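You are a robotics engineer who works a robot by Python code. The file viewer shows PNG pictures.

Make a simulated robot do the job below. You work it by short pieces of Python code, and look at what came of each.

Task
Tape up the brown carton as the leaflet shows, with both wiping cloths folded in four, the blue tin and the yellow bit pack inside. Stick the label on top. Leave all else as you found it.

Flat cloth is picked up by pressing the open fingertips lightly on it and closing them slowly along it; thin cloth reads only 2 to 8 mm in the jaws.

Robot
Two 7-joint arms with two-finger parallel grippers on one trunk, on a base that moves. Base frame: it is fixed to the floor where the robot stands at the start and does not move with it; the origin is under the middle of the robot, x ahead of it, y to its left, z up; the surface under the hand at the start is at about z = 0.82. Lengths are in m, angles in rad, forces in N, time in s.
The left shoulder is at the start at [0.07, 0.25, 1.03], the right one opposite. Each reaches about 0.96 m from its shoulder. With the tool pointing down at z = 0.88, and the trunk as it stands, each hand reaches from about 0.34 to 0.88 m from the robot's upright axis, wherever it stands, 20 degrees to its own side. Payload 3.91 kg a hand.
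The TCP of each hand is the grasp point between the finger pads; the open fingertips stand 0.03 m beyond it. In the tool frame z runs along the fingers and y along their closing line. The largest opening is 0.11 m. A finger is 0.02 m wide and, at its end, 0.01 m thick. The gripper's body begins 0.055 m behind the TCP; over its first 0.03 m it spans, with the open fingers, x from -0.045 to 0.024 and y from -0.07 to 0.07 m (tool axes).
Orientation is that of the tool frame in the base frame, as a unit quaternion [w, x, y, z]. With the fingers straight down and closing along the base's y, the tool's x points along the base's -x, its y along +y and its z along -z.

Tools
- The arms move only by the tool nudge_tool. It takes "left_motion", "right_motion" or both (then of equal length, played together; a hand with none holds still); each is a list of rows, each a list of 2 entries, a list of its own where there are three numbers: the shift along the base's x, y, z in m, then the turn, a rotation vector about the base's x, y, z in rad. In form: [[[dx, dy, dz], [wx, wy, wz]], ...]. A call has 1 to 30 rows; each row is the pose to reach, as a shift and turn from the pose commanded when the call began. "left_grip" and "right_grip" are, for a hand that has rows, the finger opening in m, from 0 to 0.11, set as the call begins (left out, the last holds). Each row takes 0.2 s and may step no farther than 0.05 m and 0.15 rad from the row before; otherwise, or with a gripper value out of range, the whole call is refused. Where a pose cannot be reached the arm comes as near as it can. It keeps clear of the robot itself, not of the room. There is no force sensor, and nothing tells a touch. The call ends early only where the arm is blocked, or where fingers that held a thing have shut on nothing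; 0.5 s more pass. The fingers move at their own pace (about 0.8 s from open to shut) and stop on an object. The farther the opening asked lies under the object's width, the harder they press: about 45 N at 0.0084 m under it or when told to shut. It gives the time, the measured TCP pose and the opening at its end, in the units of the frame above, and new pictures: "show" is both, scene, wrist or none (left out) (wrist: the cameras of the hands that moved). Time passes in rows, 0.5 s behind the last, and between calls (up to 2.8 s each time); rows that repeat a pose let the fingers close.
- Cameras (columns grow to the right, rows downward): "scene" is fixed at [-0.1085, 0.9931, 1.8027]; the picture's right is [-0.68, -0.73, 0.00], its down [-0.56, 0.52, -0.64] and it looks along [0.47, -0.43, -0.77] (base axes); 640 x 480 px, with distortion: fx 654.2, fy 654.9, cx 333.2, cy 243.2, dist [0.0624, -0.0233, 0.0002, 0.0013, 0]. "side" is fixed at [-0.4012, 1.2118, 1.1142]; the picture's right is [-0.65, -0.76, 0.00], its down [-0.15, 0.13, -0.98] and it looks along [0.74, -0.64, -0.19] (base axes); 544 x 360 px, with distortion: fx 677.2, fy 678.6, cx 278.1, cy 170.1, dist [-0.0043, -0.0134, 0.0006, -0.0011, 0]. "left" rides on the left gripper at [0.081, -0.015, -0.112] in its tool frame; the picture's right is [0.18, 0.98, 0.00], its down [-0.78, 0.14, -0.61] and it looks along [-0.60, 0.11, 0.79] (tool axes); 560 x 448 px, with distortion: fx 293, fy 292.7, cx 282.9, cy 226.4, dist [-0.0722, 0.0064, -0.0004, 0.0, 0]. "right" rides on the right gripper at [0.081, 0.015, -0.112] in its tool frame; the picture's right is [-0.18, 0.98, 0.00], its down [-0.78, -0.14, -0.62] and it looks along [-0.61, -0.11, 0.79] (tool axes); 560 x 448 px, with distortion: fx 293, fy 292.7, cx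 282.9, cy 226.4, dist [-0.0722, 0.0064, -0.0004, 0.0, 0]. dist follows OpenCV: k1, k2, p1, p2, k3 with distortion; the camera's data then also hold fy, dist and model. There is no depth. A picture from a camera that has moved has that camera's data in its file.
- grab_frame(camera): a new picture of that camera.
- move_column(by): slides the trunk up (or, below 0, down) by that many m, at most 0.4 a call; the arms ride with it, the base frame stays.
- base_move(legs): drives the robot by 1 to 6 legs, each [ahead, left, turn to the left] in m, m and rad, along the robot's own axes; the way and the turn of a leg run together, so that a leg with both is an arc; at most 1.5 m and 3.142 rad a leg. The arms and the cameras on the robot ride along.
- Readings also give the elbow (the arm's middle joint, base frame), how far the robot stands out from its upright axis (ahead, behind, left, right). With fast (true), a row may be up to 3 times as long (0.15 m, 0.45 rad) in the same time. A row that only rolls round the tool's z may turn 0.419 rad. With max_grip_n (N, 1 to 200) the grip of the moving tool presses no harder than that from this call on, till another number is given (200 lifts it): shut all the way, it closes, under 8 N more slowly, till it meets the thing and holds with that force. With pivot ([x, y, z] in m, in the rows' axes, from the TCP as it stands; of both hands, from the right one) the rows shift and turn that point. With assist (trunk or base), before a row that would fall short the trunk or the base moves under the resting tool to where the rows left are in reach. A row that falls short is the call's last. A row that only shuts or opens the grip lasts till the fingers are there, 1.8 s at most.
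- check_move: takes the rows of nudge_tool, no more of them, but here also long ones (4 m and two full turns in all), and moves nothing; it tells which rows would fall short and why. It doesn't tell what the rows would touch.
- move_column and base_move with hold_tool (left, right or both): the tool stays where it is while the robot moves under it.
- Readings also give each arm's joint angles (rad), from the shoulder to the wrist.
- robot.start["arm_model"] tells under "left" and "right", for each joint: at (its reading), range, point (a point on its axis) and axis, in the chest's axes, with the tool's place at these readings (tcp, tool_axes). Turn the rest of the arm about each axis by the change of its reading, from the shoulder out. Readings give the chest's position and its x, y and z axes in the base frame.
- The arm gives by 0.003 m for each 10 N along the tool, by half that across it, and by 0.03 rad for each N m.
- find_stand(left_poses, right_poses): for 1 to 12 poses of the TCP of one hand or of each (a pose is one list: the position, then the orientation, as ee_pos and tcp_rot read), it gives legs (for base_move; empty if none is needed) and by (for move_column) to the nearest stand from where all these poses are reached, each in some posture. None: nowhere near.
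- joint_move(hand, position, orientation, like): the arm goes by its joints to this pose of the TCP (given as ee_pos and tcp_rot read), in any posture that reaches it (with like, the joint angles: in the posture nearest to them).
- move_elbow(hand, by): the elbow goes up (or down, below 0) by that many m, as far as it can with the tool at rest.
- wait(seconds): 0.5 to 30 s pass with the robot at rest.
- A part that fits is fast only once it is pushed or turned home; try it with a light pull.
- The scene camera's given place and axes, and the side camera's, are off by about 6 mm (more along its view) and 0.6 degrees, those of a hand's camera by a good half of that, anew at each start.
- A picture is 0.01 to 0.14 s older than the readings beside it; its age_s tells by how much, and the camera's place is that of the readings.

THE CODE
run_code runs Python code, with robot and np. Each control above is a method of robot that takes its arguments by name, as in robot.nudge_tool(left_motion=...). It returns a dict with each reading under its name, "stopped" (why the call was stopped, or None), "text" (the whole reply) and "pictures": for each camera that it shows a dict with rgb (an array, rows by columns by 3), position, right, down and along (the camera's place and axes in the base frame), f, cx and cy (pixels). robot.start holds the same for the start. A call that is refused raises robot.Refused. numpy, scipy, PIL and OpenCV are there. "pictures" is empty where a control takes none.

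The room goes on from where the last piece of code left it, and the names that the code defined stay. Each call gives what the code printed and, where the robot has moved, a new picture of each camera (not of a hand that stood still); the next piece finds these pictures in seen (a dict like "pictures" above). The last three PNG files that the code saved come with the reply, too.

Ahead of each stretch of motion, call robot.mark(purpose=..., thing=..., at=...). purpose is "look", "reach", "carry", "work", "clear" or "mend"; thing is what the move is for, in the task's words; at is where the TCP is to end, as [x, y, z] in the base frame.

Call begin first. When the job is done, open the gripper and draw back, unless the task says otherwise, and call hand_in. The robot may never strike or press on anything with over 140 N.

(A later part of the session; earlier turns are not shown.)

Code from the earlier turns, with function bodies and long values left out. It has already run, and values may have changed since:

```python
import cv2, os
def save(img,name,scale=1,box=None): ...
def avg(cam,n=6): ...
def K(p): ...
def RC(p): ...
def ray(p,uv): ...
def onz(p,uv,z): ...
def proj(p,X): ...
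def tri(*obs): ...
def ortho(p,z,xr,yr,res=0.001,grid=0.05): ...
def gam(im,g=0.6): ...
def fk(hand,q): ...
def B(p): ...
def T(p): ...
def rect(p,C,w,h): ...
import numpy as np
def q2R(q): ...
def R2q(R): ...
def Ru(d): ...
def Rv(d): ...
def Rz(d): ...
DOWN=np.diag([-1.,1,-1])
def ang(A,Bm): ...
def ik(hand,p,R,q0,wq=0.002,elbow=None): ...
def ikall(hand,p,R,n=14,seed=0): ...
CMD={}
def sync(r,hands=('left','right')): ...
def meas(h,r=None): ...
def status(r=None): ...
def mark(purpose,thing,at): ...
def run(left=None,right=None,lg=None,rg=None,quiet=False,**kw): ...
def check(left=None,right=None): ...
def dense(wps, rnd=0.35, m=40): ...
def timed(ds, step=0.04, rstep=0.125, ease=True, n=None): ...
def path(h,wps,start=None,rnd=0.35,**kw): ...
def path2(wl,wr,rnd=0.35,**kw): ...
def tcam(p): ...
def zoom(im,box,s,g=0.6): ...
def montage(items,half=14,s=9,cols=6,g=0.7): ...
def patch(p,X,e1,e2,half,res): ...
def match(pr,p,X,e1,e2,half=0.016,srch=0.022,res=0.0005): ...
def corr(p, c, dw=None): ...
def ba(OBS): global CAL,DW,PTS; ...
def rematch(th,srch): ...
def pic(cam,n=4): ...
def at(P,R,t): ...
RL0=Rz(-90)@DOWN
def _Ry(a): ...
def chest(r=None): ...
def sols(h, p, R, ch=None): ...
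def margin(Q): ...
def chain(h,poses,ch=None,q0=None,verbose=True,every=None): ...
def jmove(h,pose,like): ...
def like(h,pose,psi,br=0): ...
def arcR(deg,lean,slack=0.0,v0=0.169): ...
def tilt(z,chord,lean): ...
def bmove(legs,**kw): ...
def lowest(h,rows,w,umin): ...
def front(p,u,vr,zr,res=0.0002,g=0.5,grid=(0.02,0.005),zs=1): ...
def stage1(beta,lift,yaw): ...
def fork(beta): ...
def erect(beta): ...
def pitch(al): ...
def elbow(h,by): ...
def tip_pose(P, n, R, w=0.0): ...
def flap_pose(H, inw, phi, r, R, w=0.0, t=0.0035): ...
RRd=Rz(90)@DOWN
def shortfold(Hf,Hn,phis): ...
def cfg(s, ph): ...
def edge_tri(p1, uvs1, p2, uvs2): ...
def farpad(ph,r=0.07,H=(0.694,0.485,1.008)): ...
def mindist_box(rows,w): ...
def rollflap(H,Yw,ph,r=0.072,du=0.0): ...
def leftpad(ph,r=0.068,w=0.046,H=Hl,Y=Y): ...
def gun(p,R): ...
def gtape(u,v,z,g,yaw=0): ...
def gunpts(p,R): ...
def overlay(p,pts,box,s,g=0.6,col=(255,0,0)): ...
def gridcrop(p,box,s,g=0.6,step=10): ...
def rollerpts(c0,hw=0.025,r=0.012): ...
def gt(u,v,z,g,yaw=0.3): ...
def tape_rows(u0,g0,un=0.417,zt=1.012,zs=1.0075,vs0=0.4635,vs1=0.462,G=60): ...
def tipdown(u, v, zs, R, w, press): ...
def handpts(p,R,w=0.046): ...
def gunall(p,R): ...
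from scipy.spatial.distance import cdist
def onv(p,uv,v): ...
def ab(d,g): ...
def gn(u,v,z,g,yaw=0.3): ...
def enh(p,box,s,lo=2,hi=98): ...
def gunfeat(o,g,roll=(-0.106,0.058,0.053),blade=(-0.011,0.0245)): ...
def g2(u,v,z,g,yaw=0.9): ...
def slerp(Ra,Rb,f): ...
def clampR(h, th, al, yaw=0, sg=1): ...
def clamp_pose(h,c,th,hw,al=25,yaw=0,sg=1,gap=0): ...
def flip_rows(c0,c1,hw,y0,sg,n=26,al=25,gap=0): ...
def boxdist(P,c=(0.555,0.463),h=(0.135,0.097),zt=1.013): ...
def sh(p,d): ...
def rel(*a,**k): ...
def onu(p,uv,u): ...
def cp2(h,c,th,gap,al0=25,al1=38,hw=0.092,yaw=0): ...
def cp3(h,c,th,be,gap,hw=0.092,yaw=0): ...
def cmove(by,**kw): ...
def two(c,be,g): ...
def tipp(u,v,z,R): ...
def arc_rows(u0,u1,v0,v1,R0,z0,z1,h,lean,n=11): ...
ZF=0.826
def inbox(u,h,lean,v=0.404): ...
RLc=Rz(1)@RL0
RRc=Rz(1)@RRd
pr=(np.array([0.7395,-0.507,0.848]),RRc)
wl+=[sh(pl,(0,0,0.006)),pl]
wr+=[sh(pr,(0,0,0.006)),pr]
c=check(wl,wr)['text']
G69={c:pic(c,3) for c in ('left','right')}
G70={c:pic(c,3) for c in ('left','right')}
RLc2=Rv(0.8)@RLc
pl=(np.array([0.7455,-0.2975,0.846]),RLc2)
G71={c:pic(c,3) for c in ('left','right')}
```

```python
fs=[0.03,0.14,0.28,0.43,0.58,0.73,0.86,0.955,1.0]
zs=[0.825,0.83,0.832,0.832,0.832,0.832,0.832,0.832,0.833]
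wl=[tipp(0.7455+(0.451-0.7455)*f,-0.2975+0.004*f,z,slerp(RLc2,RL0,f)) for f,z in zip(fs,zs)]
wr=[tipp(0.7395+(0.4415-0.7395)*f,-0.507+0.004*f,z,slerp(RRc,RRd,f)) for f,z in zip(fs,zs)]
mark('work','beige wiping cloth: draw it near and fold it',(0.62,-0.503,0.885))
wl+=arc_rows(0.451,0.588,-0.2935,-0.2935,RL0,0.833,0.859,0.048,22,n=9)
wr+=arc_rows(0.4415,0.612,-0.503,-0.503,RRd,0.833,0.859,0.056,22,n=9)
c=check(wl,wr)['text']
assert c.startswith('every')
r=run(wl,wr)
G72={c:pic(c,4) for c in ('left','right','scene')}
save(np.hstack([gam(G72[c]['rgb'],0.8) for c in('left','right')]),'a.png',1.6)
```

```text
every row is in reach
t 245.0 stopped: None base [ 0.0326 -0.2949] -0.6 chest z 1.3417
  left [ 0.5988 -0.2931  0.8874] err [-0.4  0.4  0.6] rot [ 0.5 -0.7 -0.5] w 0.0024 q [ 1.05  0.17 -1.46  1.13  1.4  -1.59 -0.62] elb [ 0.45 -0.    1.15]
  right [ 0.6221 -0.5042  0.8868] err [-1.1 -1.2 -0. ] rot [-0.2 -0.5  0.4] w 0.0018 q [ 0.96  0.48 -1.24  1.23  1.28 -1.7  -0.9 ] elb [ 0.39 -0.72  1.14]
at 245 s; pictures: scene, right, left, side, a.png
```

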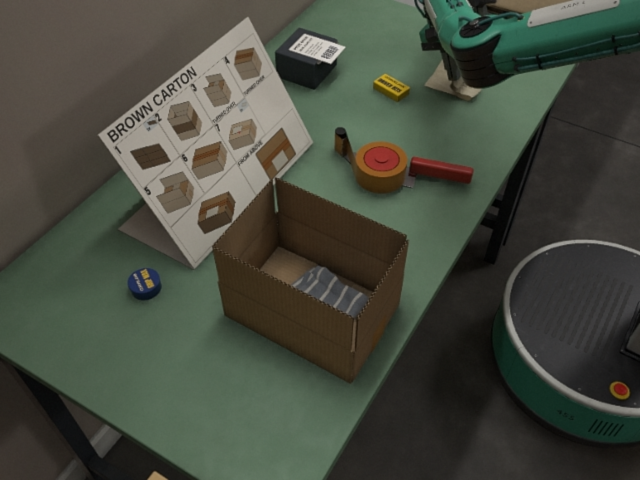

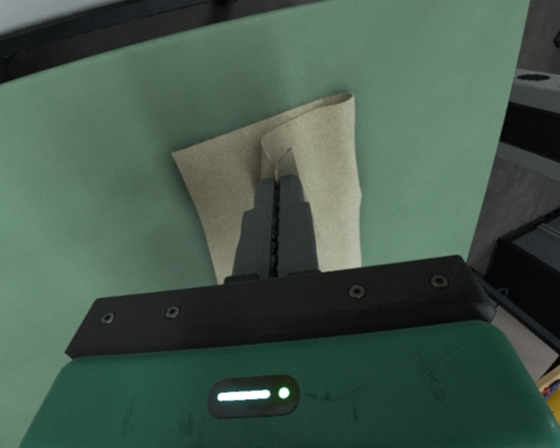

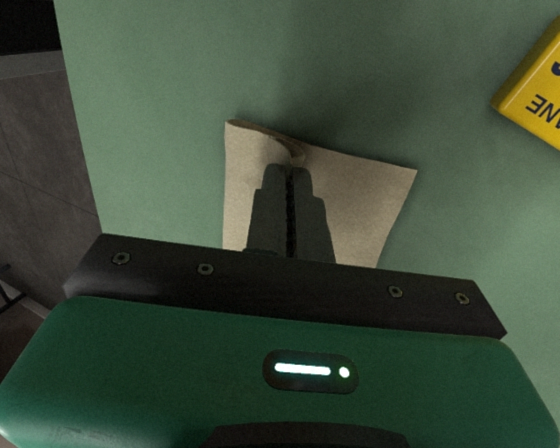

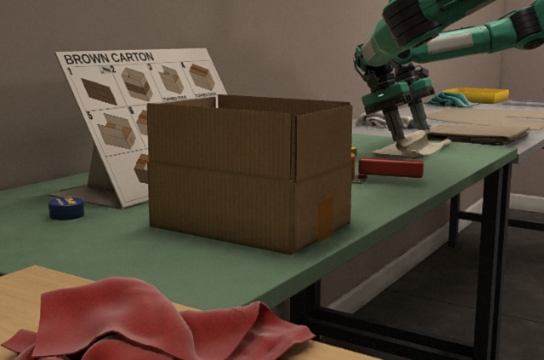

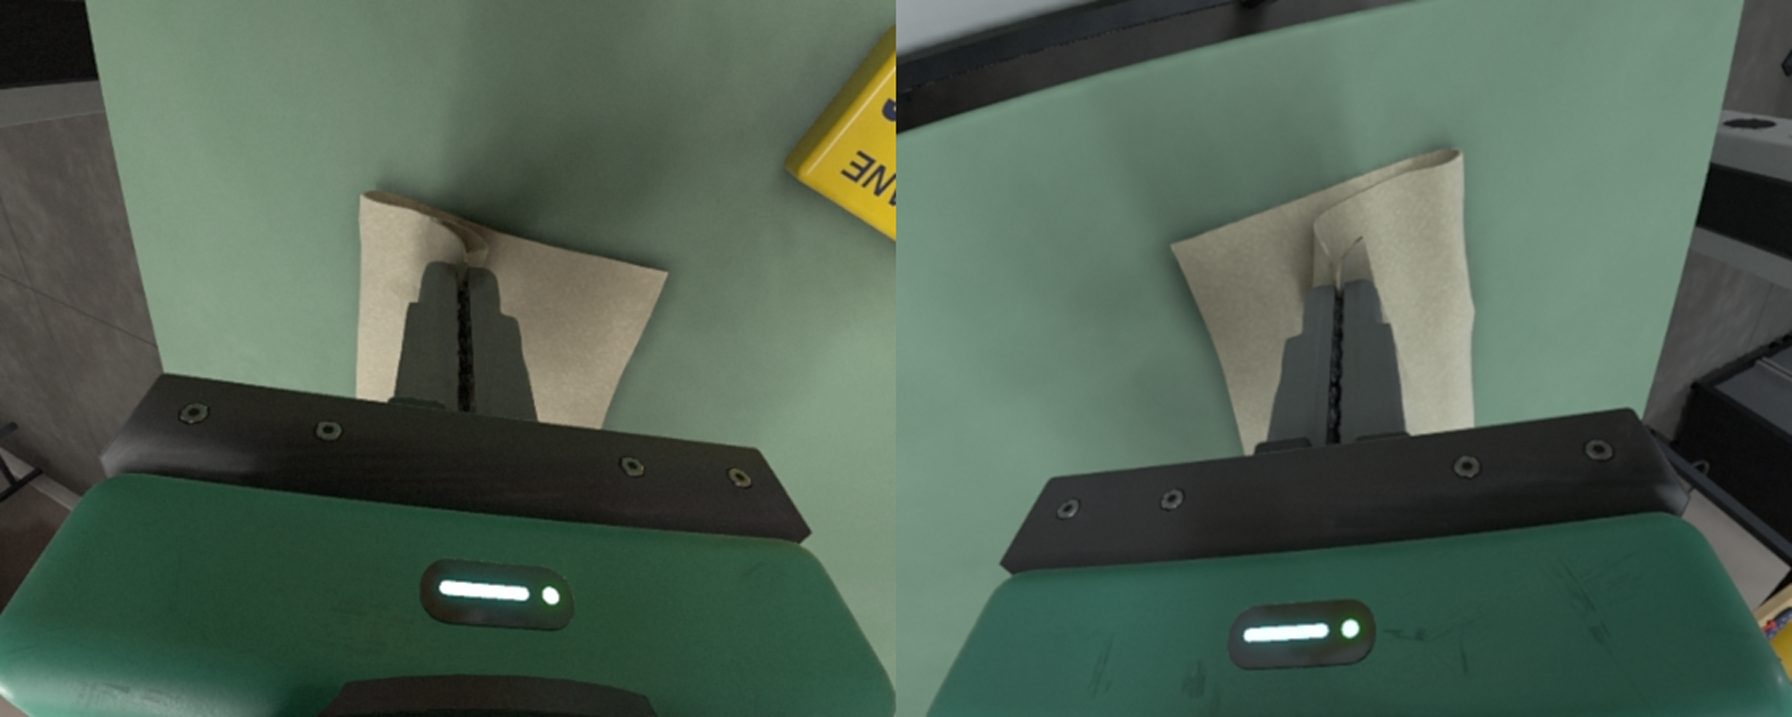

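```python
print(onz(G72['left'],(417.5,169.5),0.821),onz(G72['left'],(225,121),0.826))
print(onz(G72['right'],(171.5,153),0.821),onz(G72['right'],(354,94),0.826))
```

```text
[ 0.6556 -0.2776  0.821 ] [ 0.5306 -0.2831  0.826 ]
[ 0.6608 -0.5305  0.821 ] [ 0.5424 -0.5345  0.826 ]
at 245 s; pictures: none, as the robot has not moved
```

```python
p0,R0=CMD['left'];q0,Q0=CMD['right']
pl=(np.array([0.597,-0.405,0.95]),DOWN);pr=(np.array([0.64,-0.60,1.0]),RRd)
wl,wr=path2([(p0+np.array([0.008,0,0.03]),R0),(np.array([0.605,-0.33,0.955]),slerp(R0,pl[1],0.35)),pl],[(q0+np.array([0.008,0,0.03]),Q0),(np.array([0.635,-0.56,0.97]),slerp(Q0,RRd,0.6)),pr])
wl=[(p0+np.array([0.001,0,0.002]),R0)]*2+wl;wr=[(q0+np.array([0.001,0,0.002]),Q0)]*2+wr
c=check(wl,wr)['text']
assert c.startswith('every')
mark('reach','beige wiping cloth: middle of the folded strip',pl[0])
r=run(wl,wr,lg=0.055,rg=0.07,max_grip_n=200)
G73={c:pic(c,4) for c in ('left','right','scene')}
save(np.hstack([gam(ortho(G73[c],0.824,(0.47,0.73),(-0.57,-0.23),0.0004,grid=0.02),0.9) for c in('left','right')]),'a.png')
```

```text
every row is in reach
t 249.7 stopped: None base [ 0.0326 -0.2949] -0.6 chest z 1.3412
  left [ 0.5959 -0.4047  0.9509] err [-1.1  0.3  0.9] rot [ 0.4  0.5 -0.4] w 0.0546 q [ 1.09  0.03 -1.43  1.29  1.08 -1.56  1.24] elb [ 0.46 -0.06  1.16]
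  right [ 0.638  -0.6009  1.0007] err [-2.  -0.9  0.7] rot [-0.  -0.2  0.4] w 0.0696 q [ 1.01  0.82 -1.14  1.63  1.19 -1.58 -0.86] elb [ 0.34 -0.83  1.19]
at 250 s; pictures: scene, right, left, side, a.png
```

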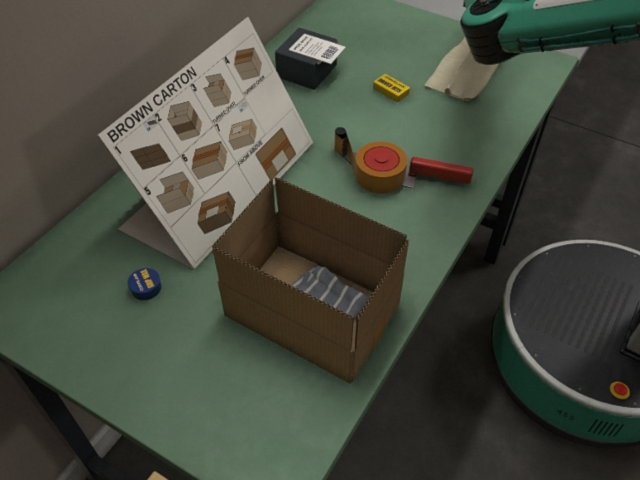

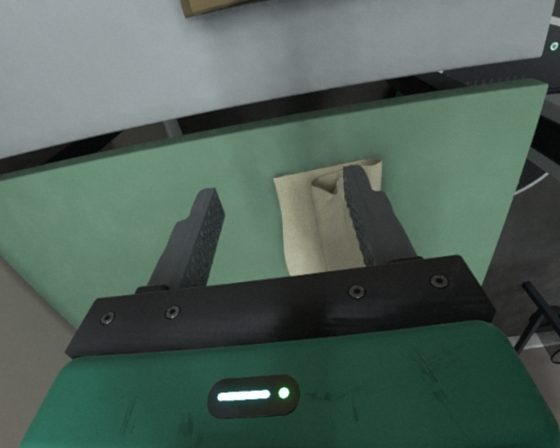

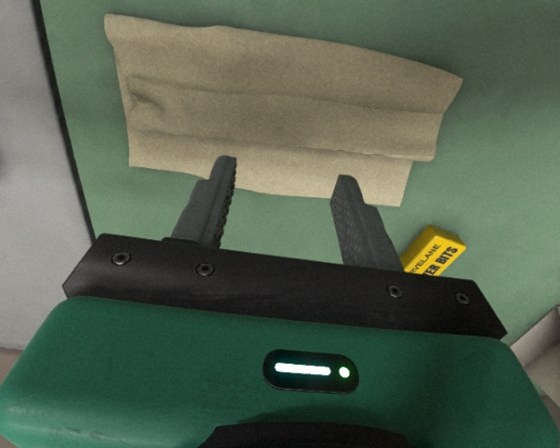

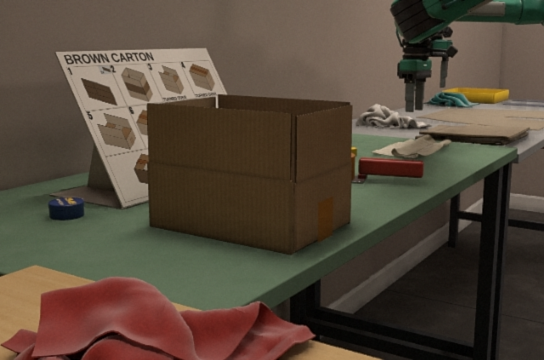

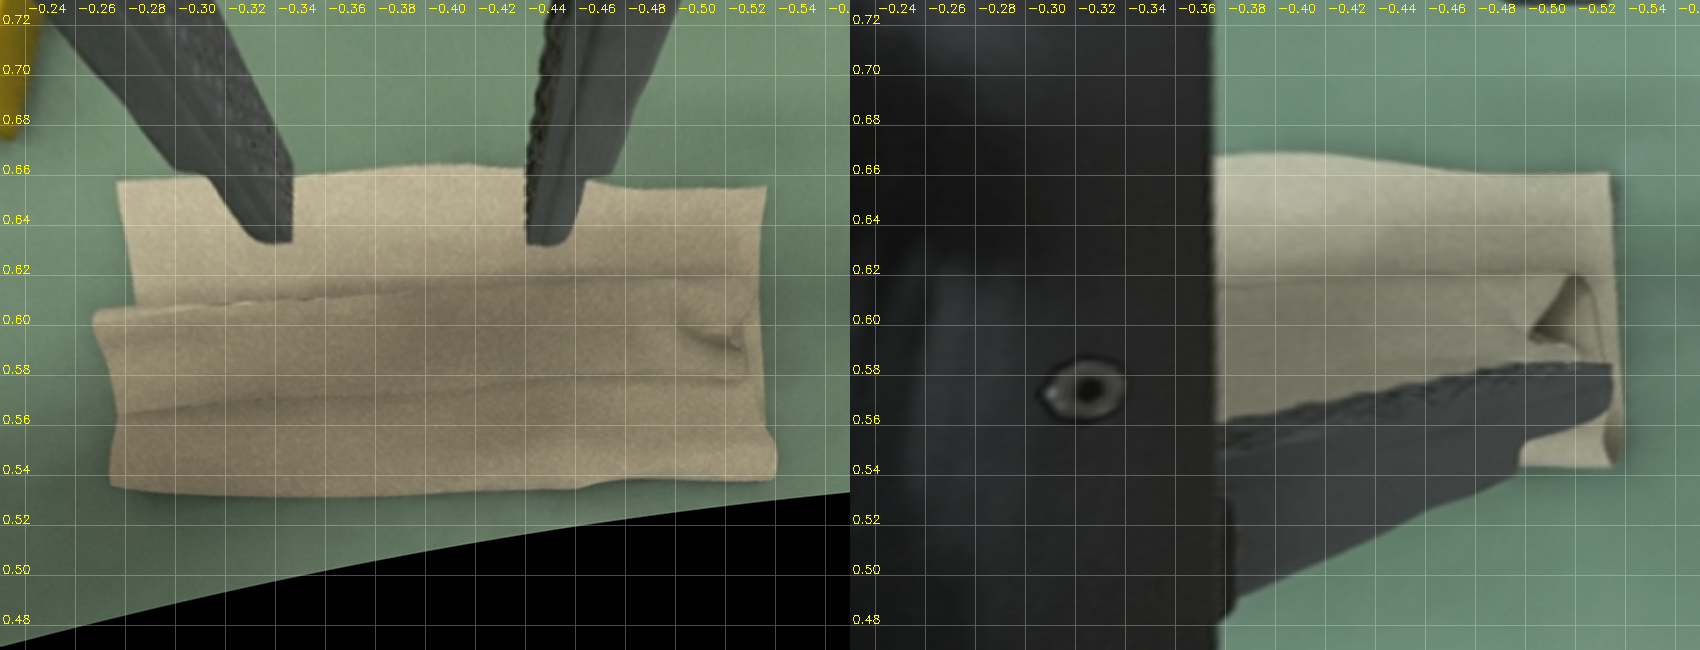

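```python
RLc3=Rv(0.5)@RL0
pl=(np.array([0.539,-0.299,0.8475]),RLc3);pr=(np.array([0.5495,-0.510,0.8485]),RRd)
wl,wr=path2([(np.array([0.56,-0.33,0.92]),slerp(DOWN,RLc3,0.75)),sh(pl,(0,0,0.03))],[(np.array([0.58,-0.55,0.95]),RRd),sh(pr,(0,0,0.03))],rstep=0.14)
wl+=[sh(pl,(0,0,0.01)),pl];wr+=[sh(pr,(0,0,0.01)),pr]
print(min(cdist(handpts(*a),handpts(*b)).min() for a,b in zip(wl,wr)))
c=check(wl,wr)['text']
assert c.startswith('every')
mark('mend','beige wiping cloth: pinch the ends of its fold',pr[0])
r=run(wl,wr,lg=0.031,rg=0.031)
G74={c:pic(c,2) for c in ('left','right')}
r=run([pl],[pr],lg=0.0,rg=0.0,max_grip_n=35)
G75={c:pic(c,2) for c in ('left','right')}
save(np.vstack([np.hstack([gam(G[c]['rgb'],0.8)[90:270,170:420] for c in('left','right')]) for G in (G74,G75)]),'a.png',3)
```

```text
0.06835877283001635
every row is in reach
t 253.2 stopped: None base [ 0.0326 -0.2949] -0.6 chest z 1.3413
  left [ 0.5372 -0.2986  0.8515] err [-1.8  0.4  4. ] rot [ 0.6 -0.8 -0.2] w 0.0309 q [ 1.07  0.28 -1.71  1.53  1.08 -1.3  -0.21] elb [0.44 0.04 1.15]
  right [ 0.5475 -0.5098  0.8514] err [-2.   0.2  2.9] rot [-0.2 -0.5  0.4] w 0.0306 q [ 0.78  0.71 -1.29  1.7   0.94 -1.39 -0.62] elb [ 0.32 -0.79  1.12]
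t 254.3 stopped: None base [ 0.0325 -0.2949] -0.6 chest z 1.341
  left [ 0.538  -0.2988  0.8513] err [-1.   0.2  3.8] rot [ 0.3 -0.5 -0.5] w 0.0021 q [ 1.07  0.28 -1.71  1.53  1.08 -1.3  -0.22] elb [0.44 0.04 1.15]
  right [ 0.5474 -0.5095  0.8518] err [-2.1  0.5  3.3] rot [-0.3 -0.7  0.4] w 0.0021 q [ 0.78  0.71 -1.29  1.7   0.94 -1.39 -0.62] elb [ 0.32 -0.79  1.12]
at 254 s; pictures: scene, right, left, side, a.png
```

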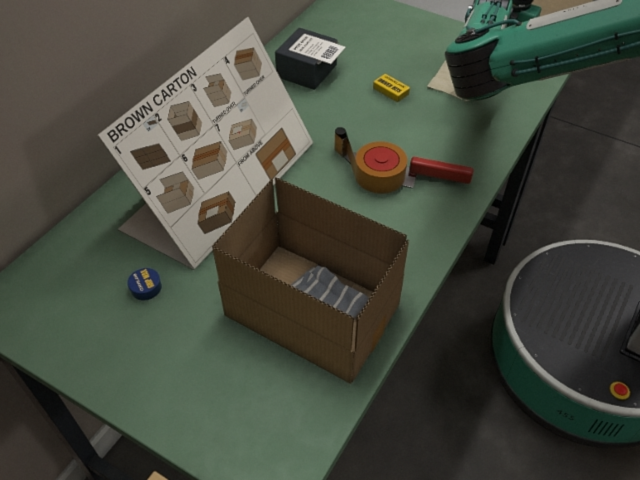

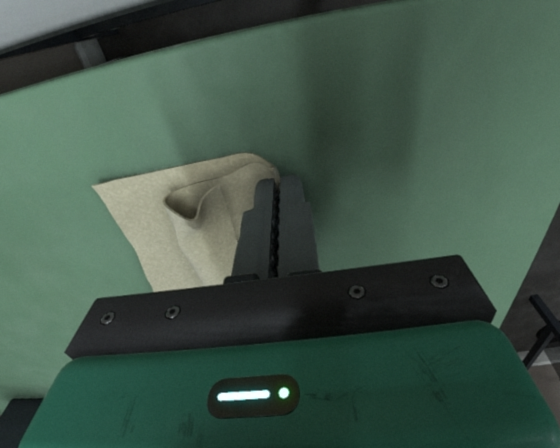

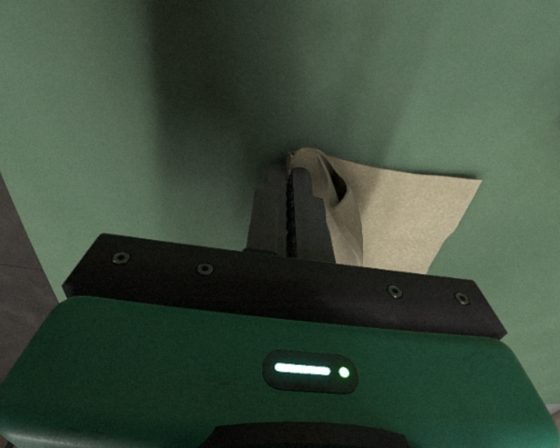

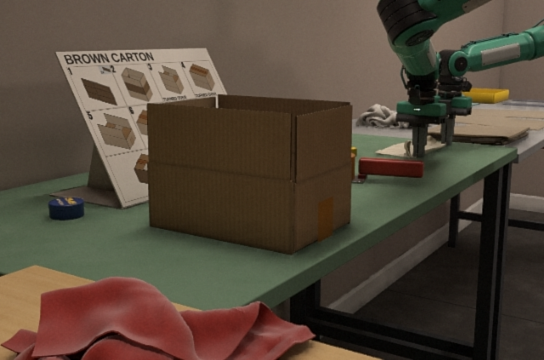

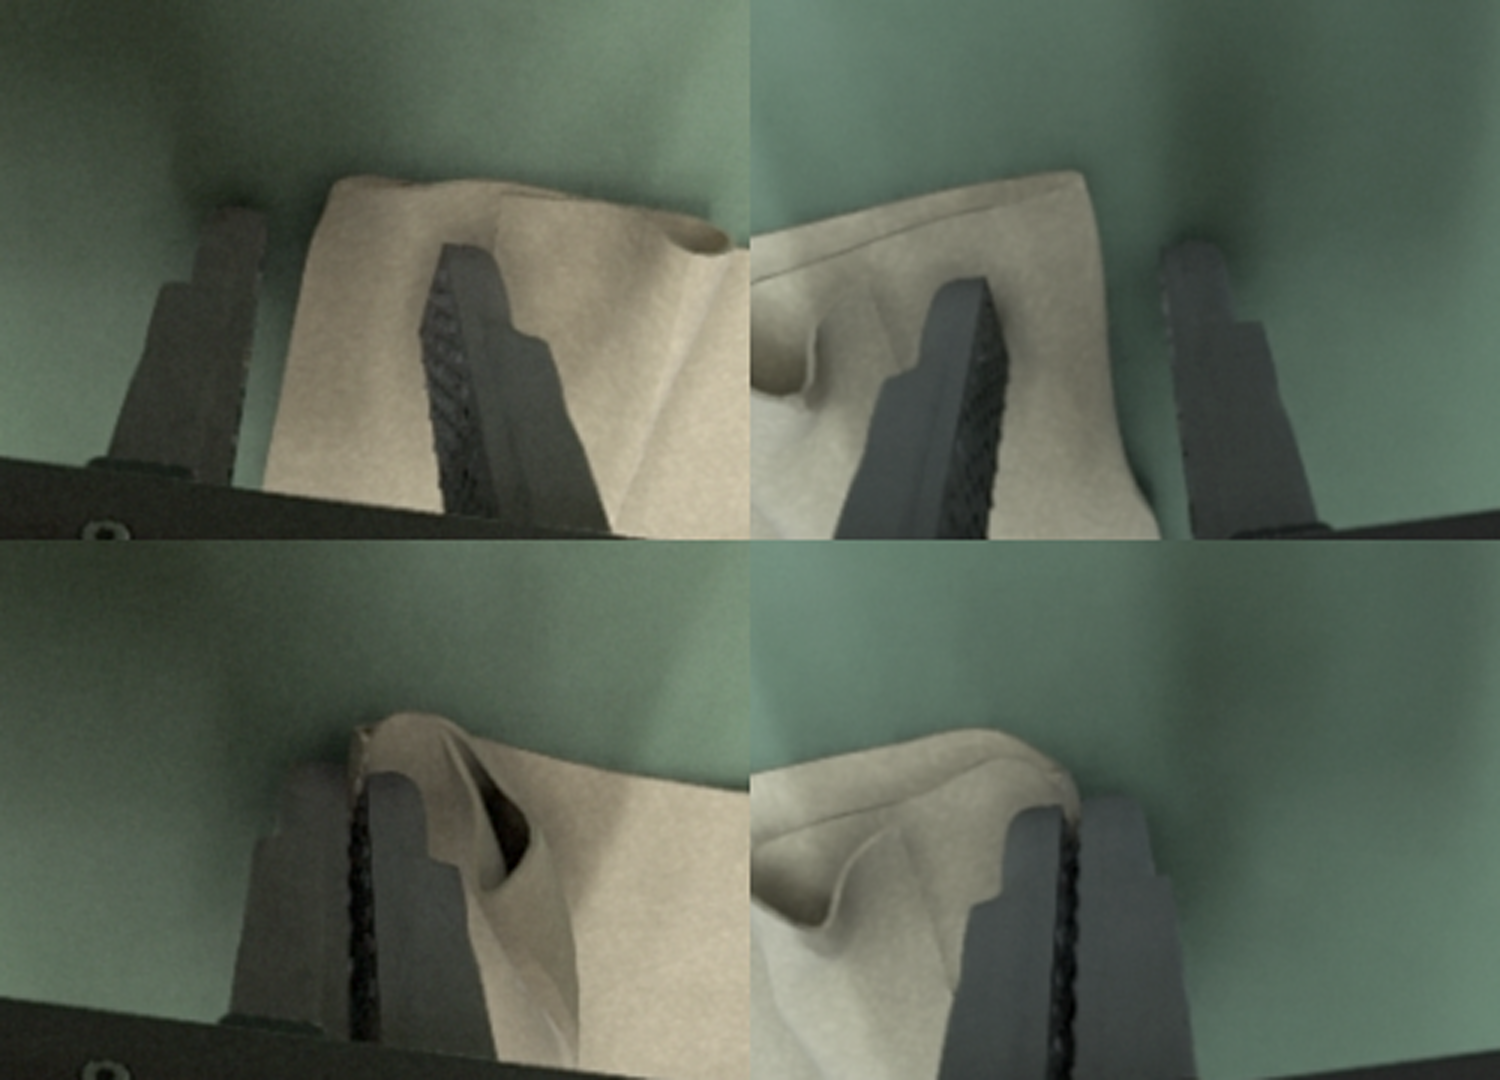

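```python
seq=[(0.002,0.012),(0.012,0.04),(0.03,0.075),(0.055,0.11),(0.075,0.14),(0.085,0.158)]
wl=[sh(pl,(a,0,b)) for a,b in seq];wr=[sh(pr,(a-0.004*b/0.158,0,b)) for a,b in seq]
mark('mend','beige wiping cloth: let its edge fall straight',wr[-1][0])
r=run(wl,wr)
G76={c:pic(c,1) for c in ('left','right','side','scene')}
save(np.hstack([gam(G76[c]['rgb'],0.8) for c in('left','right')]),'a.png',1.6)
save(np.hstack([cv2.resize(gam(G76['side']['rgb'],0.6)[40:170,340:470],None,fx=6,fy=6,interpolation=cv2.INTER_CUBIC),cv2.resize(gam(G76['scene']['rgb'],0.7)[0:130,390:520],None,fx=6,fy=6,interpolation=cv2.INTER_CUBIC)]),'b.png')
```

```text
t 256.6 stopped: None base [ 0.0325 -0.2949] -0.6 chest z 1.3424
  left [ 0.6225 -0.299   1.006 ] err [-1.5 -0.   0.5] rot [ 0.4 -0.5 -0.5] w 0.0021 q [ 1.29  0.28 -1.55  1.5   1.3  -1.5  -0.35] elb [0.48 0.04 1.23]
  right [ 0.6286 -0.5111  1.0061] err [-1.9 -1.1 -0.4] rot [-0.1 -0.5  0.4] w 0.0021 q [ 1.02  0.67 -1.16  1.67  1.14 -1.64 -0.69] elb [ 0.37 -0.78  1.18]
at 257 s; pictures: scene, right, left, side, a.png, b.png
```

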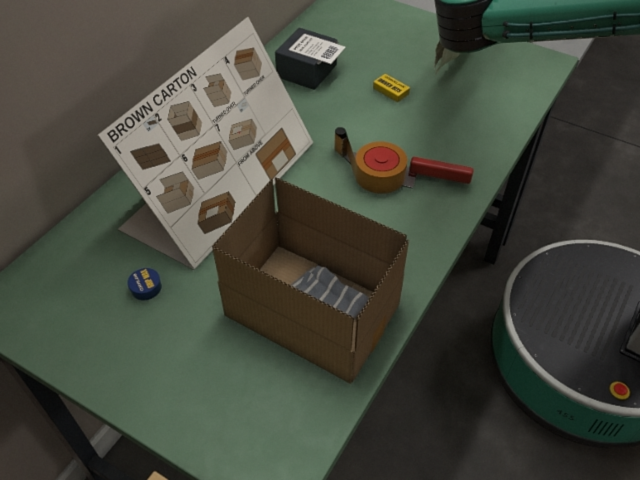

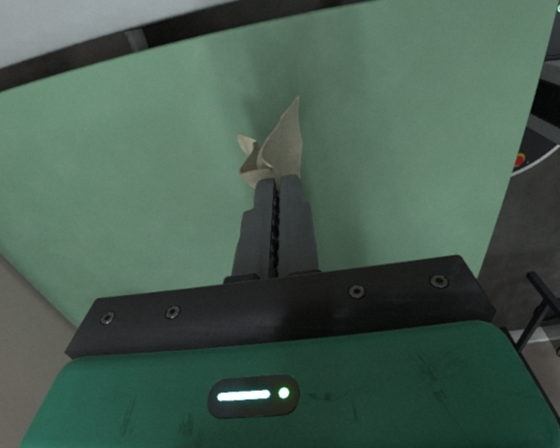

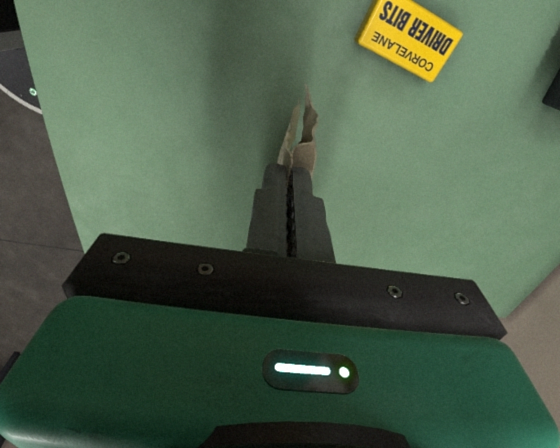

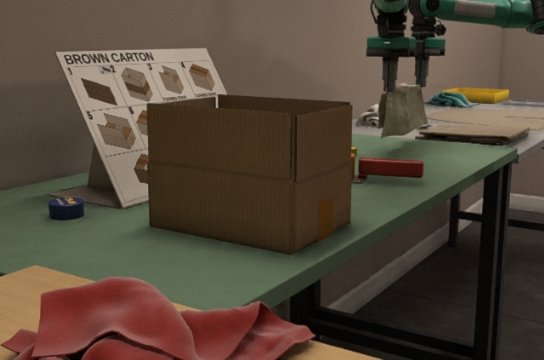

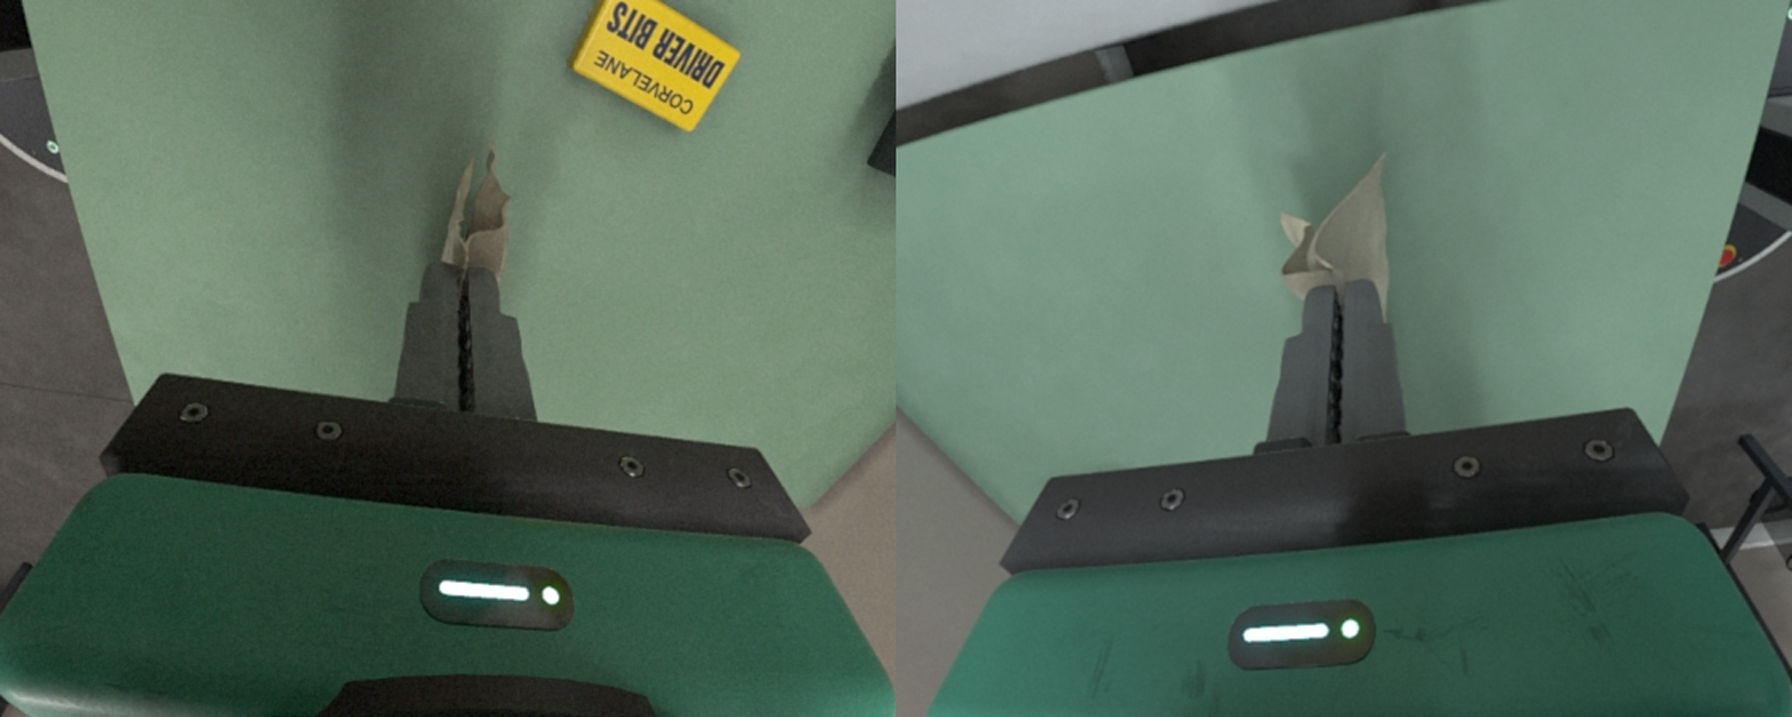

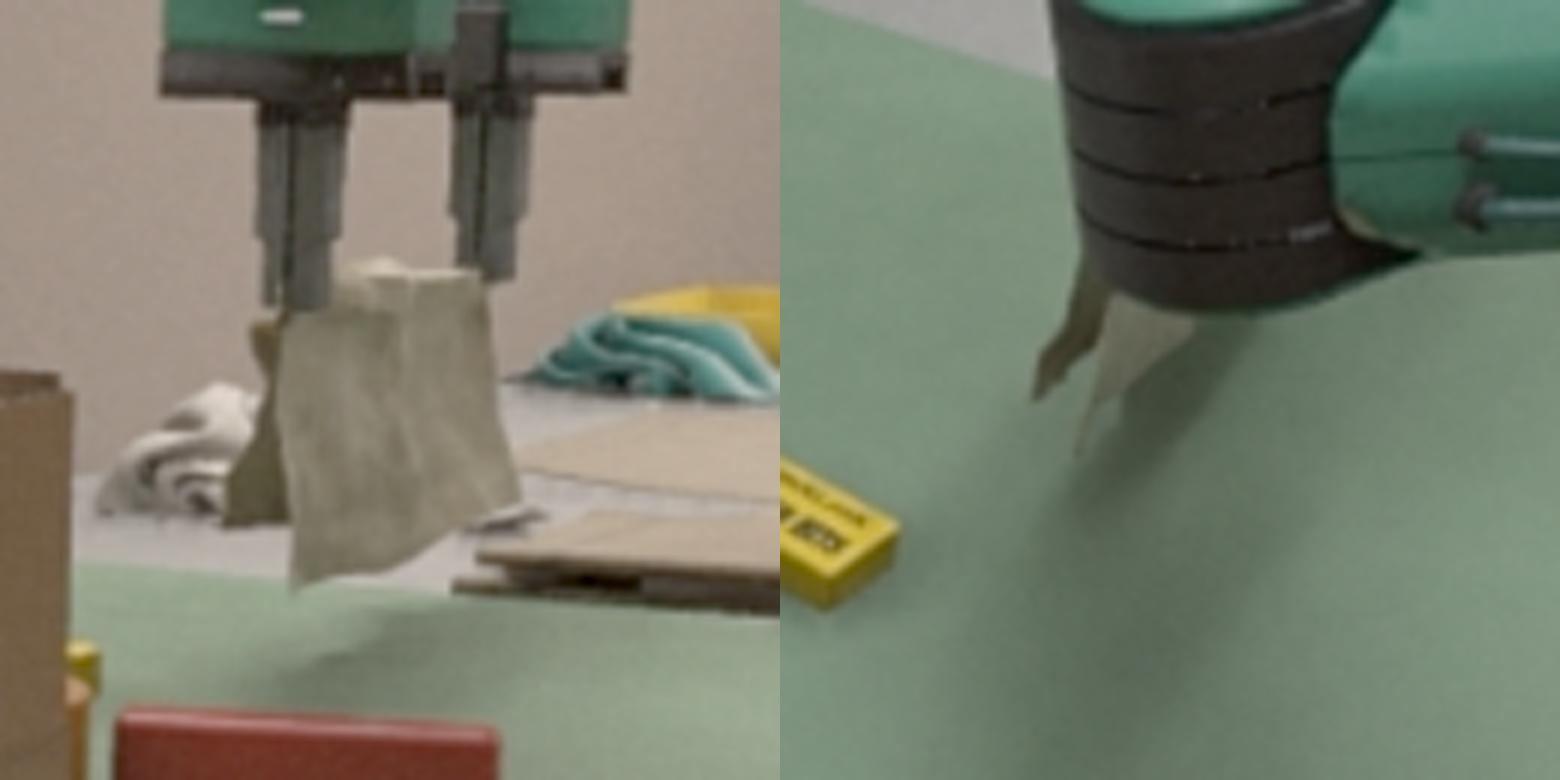

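```python
import inspect
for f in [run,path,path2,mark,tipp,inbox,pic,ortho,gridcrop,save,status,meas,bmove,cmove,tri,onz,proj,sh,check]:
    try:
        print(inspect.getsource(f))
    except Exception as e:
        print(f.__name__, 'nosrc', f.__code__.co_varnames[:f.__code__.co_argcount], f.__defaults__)
status()
print(CMD)
```

```text
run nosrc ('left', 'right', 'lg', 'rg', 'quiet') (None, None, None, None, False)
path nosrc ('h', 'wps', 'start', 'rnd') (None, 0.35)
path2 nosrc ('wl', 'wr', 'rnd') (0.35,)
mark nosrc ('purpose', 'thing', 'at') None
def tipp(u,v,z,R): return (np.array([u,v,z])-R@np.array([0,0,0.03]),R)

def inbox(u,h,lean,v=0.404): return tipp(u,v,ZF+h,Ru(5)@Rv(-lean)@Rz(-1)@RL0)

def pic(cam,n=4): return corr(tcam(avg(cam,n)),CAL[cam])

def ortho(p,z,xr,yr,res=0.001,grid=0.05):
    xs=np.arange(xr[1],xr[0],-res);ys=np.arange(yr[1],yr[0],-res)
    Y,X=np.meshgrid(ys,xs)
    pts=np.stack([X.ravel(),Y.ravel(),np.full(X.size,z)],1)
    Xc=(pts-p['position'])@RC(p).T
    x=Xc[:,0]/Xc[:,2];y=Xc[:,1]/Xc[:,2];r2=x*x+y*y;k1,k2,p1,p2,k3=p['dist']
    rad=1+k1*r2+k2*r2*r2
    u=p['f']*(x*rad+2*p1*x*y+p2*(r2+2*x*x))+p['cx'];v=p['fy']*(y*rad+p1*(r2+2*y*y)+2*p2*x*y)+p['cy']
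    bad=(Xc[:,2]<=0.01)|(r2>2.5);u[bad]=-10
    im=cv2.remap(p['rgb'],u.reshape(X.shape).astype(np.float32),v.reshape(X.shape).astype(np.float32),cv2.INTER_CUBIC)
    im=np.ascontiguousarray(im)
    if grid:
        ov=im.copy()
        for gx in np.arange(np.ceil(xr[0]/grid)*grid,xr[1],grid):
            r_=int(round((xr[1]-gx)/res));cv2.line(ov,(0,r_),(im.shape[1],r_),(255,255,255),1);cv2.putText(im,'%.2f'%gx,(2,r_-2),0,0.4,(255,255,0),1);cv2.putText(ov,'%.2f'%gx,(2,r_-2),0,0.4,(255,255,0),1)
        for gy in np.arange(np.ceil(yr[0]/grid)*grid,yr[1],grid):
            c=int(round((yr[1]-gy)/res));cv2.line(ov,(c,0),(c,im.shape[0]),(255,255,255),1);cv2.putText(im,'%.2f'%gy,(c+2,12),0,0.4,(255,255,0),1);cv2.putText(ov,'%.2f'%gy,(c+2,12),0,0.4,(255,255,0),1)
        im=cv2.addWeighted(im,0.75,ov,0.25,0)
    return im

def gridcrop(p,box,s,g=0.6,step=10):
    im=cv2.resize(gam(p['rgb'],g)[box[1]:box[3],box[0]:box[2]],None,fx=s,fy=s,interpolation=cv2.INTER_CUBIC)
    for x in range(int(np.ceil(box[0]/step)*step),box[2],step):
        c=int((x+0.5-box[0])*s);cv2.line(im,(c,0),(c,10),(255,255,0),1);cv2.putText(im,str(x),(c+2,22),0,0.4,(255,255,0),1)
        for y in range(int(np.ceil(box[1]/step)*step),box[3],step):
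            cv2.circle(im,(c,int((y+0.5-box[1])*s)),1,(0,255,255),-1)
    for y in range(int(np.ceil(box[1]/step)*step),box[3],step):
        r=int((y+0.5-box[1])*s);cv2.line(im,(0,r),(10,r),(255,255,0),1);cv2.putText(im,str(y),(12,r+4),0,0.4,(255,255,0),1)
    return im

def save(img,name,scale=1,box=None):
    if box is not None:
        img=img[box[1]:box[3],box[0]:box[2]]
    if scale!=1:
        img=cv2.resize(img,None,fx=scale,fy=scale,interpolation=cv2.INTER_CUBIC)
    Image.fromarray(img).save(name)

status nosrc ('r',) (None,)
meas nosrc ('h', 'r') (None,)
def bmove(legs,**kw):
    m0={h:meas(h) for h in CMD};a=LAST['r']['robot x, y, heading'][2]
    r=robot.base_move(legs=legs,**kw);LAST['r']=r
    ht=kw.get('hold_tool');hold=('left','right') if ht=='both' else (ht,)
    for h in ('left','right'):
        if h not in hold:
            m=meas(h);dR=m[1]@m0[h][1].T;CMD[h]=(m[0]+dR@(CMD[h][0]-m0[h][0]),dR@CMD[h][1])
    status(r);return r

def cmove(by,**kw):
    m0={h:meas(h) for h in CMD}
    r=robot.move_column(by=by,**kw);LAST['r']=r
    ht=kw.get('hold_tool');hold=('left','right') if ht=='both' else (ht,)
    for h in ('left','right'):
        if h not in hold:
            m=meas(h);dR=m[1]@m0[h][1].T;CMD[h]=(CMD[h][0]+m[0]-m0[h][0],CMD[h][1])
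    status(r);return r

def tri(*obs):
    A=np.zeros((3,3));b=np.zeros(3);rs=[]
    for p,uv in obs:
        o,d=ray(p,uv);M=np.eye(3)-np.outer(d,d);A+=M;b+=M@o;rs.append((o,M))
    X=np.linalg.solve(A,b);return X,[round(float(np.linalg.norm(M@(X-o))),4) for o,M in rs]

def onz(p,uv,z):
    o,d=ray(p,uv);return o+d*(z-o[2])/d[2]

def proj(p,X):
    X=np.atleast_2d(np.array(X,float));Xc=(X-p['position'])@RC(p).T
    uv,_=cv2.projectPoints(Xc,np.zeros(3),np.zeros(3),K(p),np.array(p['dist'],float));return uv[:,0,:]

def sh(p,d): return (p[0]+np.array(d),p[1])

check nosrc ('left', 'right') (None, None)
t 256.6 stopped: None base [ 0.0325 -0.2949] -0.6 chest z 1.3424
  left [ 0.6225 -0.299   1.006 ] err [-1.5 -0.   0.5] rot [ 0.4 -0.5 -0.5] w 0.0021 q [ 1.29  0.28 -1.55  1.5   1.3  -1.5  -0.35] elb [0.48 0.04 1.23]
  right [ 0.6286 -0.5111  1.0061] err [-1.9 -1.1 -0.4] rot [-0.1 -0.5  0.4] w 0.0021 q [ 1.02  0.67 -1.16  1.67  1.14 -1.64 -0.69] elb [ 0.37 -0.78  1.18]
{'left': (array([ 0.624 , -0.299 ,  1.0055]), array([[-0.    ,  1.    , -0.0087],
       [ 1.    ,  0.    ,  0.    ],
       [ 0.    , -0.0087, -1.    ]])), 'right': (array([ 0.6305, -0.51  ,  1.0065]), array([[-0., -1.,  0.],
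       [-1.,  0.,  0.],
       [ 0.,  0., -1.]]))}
at 257 s; pictures: none, as the robot has not moved
```

```python
G77={c:pic(c) for c in ['scene','side','left','right']}
save(gam(G77['scene']['rgb'],0.7),'a.png',2)
save(np.hstack([gam(G77['left']['rgb'],0.7),gam(G77['right']['rgb'],0.7)]),'b.png',1.4)
save(gam(G77['side']['rgb'],0.7),'c.png',2)
print(at, ZF)
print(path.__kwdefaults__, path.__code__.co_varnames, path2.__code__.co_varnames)
```

```text
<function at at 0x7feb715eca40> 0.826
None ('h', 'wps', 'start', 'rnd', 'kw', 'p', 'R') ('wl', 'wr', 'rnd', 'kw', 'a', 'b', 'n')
at 259 s; pictures: a.png, b.png, c.png
```

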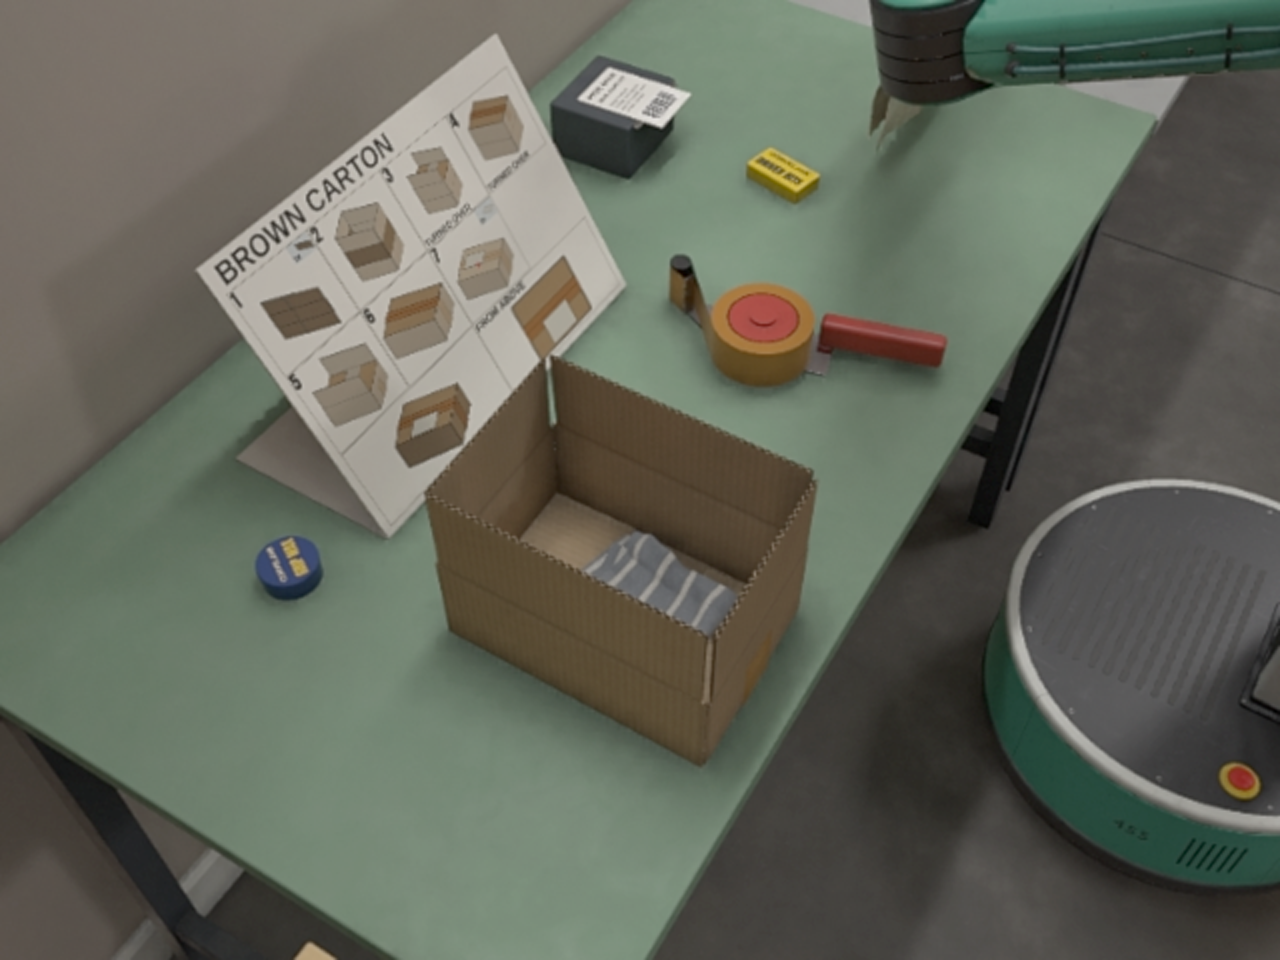

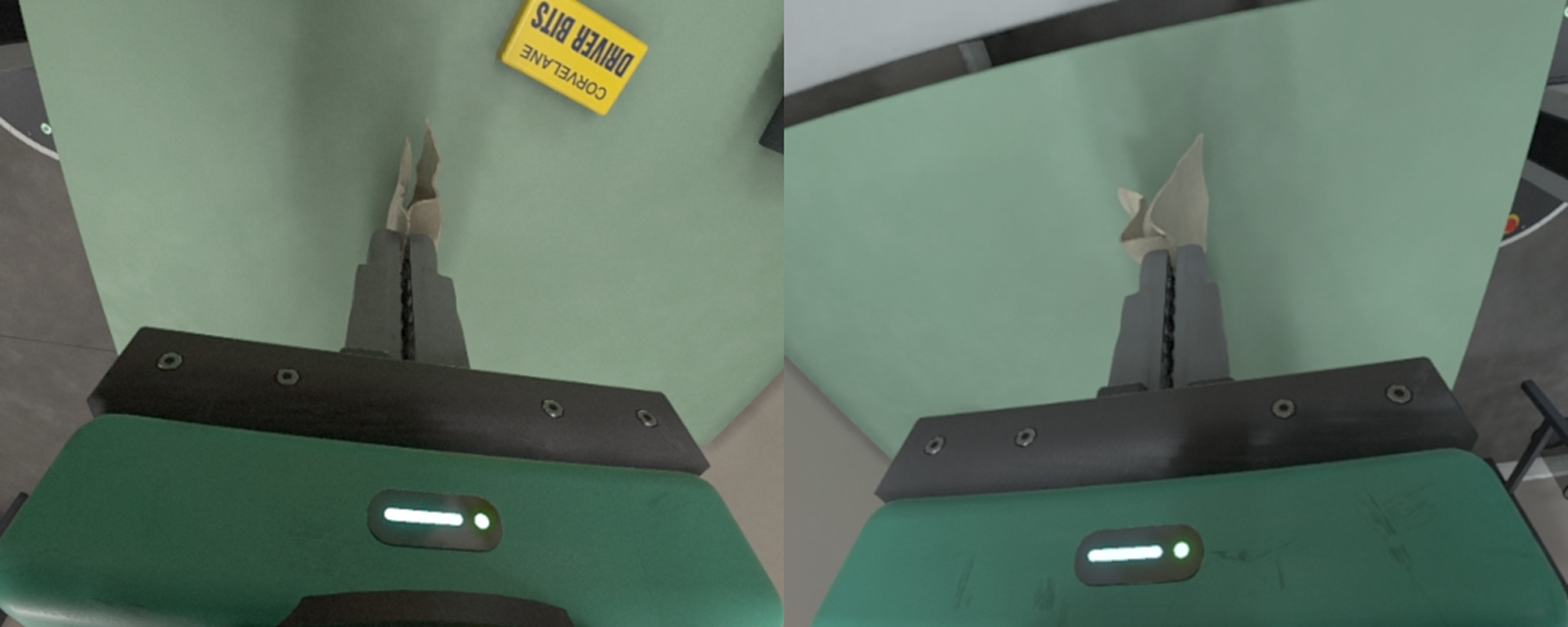

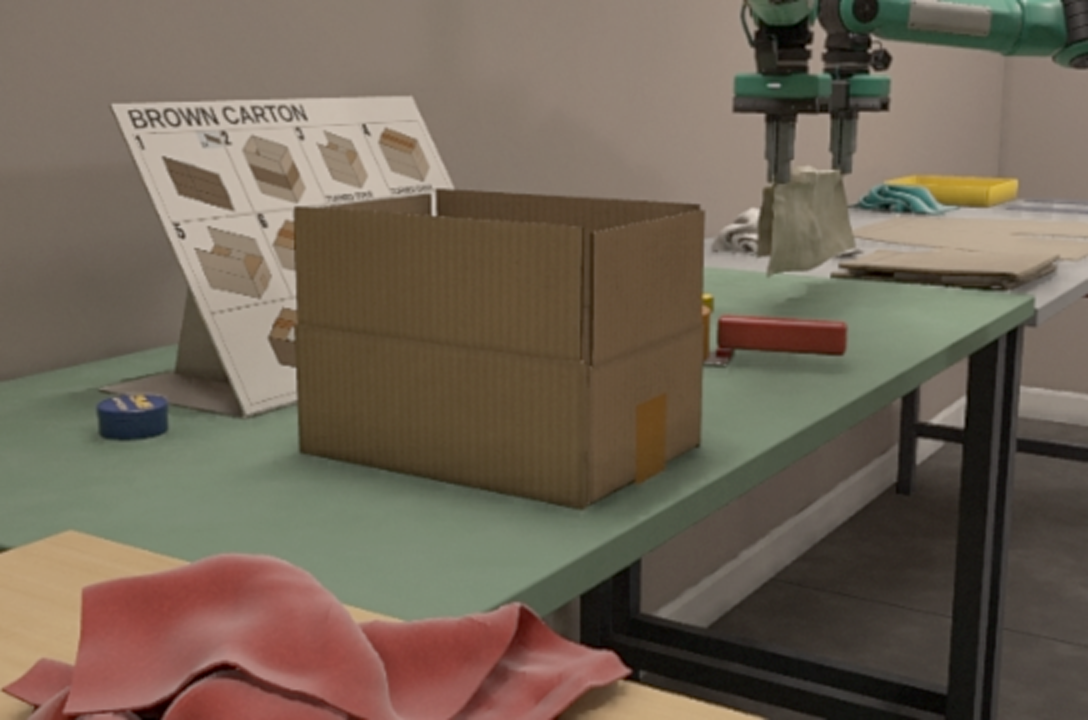

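```python
save(np.hstack([gridcrop(G77['left'],(250,70,350,190),6),gridcrop(G77['right'],(220,70,320,190),6)]),'a.png')
save(gridcrop(G77['side'],(365,75,445,150),10),'b.png')
ZT=0.8185
seq=[(-0.006,0.148,2),(-0.018,0.133,5),(-0.036,0.117,8),(-0.060,0.098,12),(-0.088,0.075,16),(-0.116,0.051,20),(-0.140,0.030,23),(-0.156,0.016,25)]
wl=[tipp(0.624+du,-0.299,ZT+h+0.002,Rv(-ln)@RL0) for du,h,ln in seq]
wr=[tipp(0.6305+du,-0.510,ZT+h+0.002,Rv(-ln)@RRd) for du,h,ln in seq]
print(check(wl,wr)['text'])
```

```text
every row is in reach
every row is in reach
at 259 s; pictures: scene, side, a.png, b.png
```

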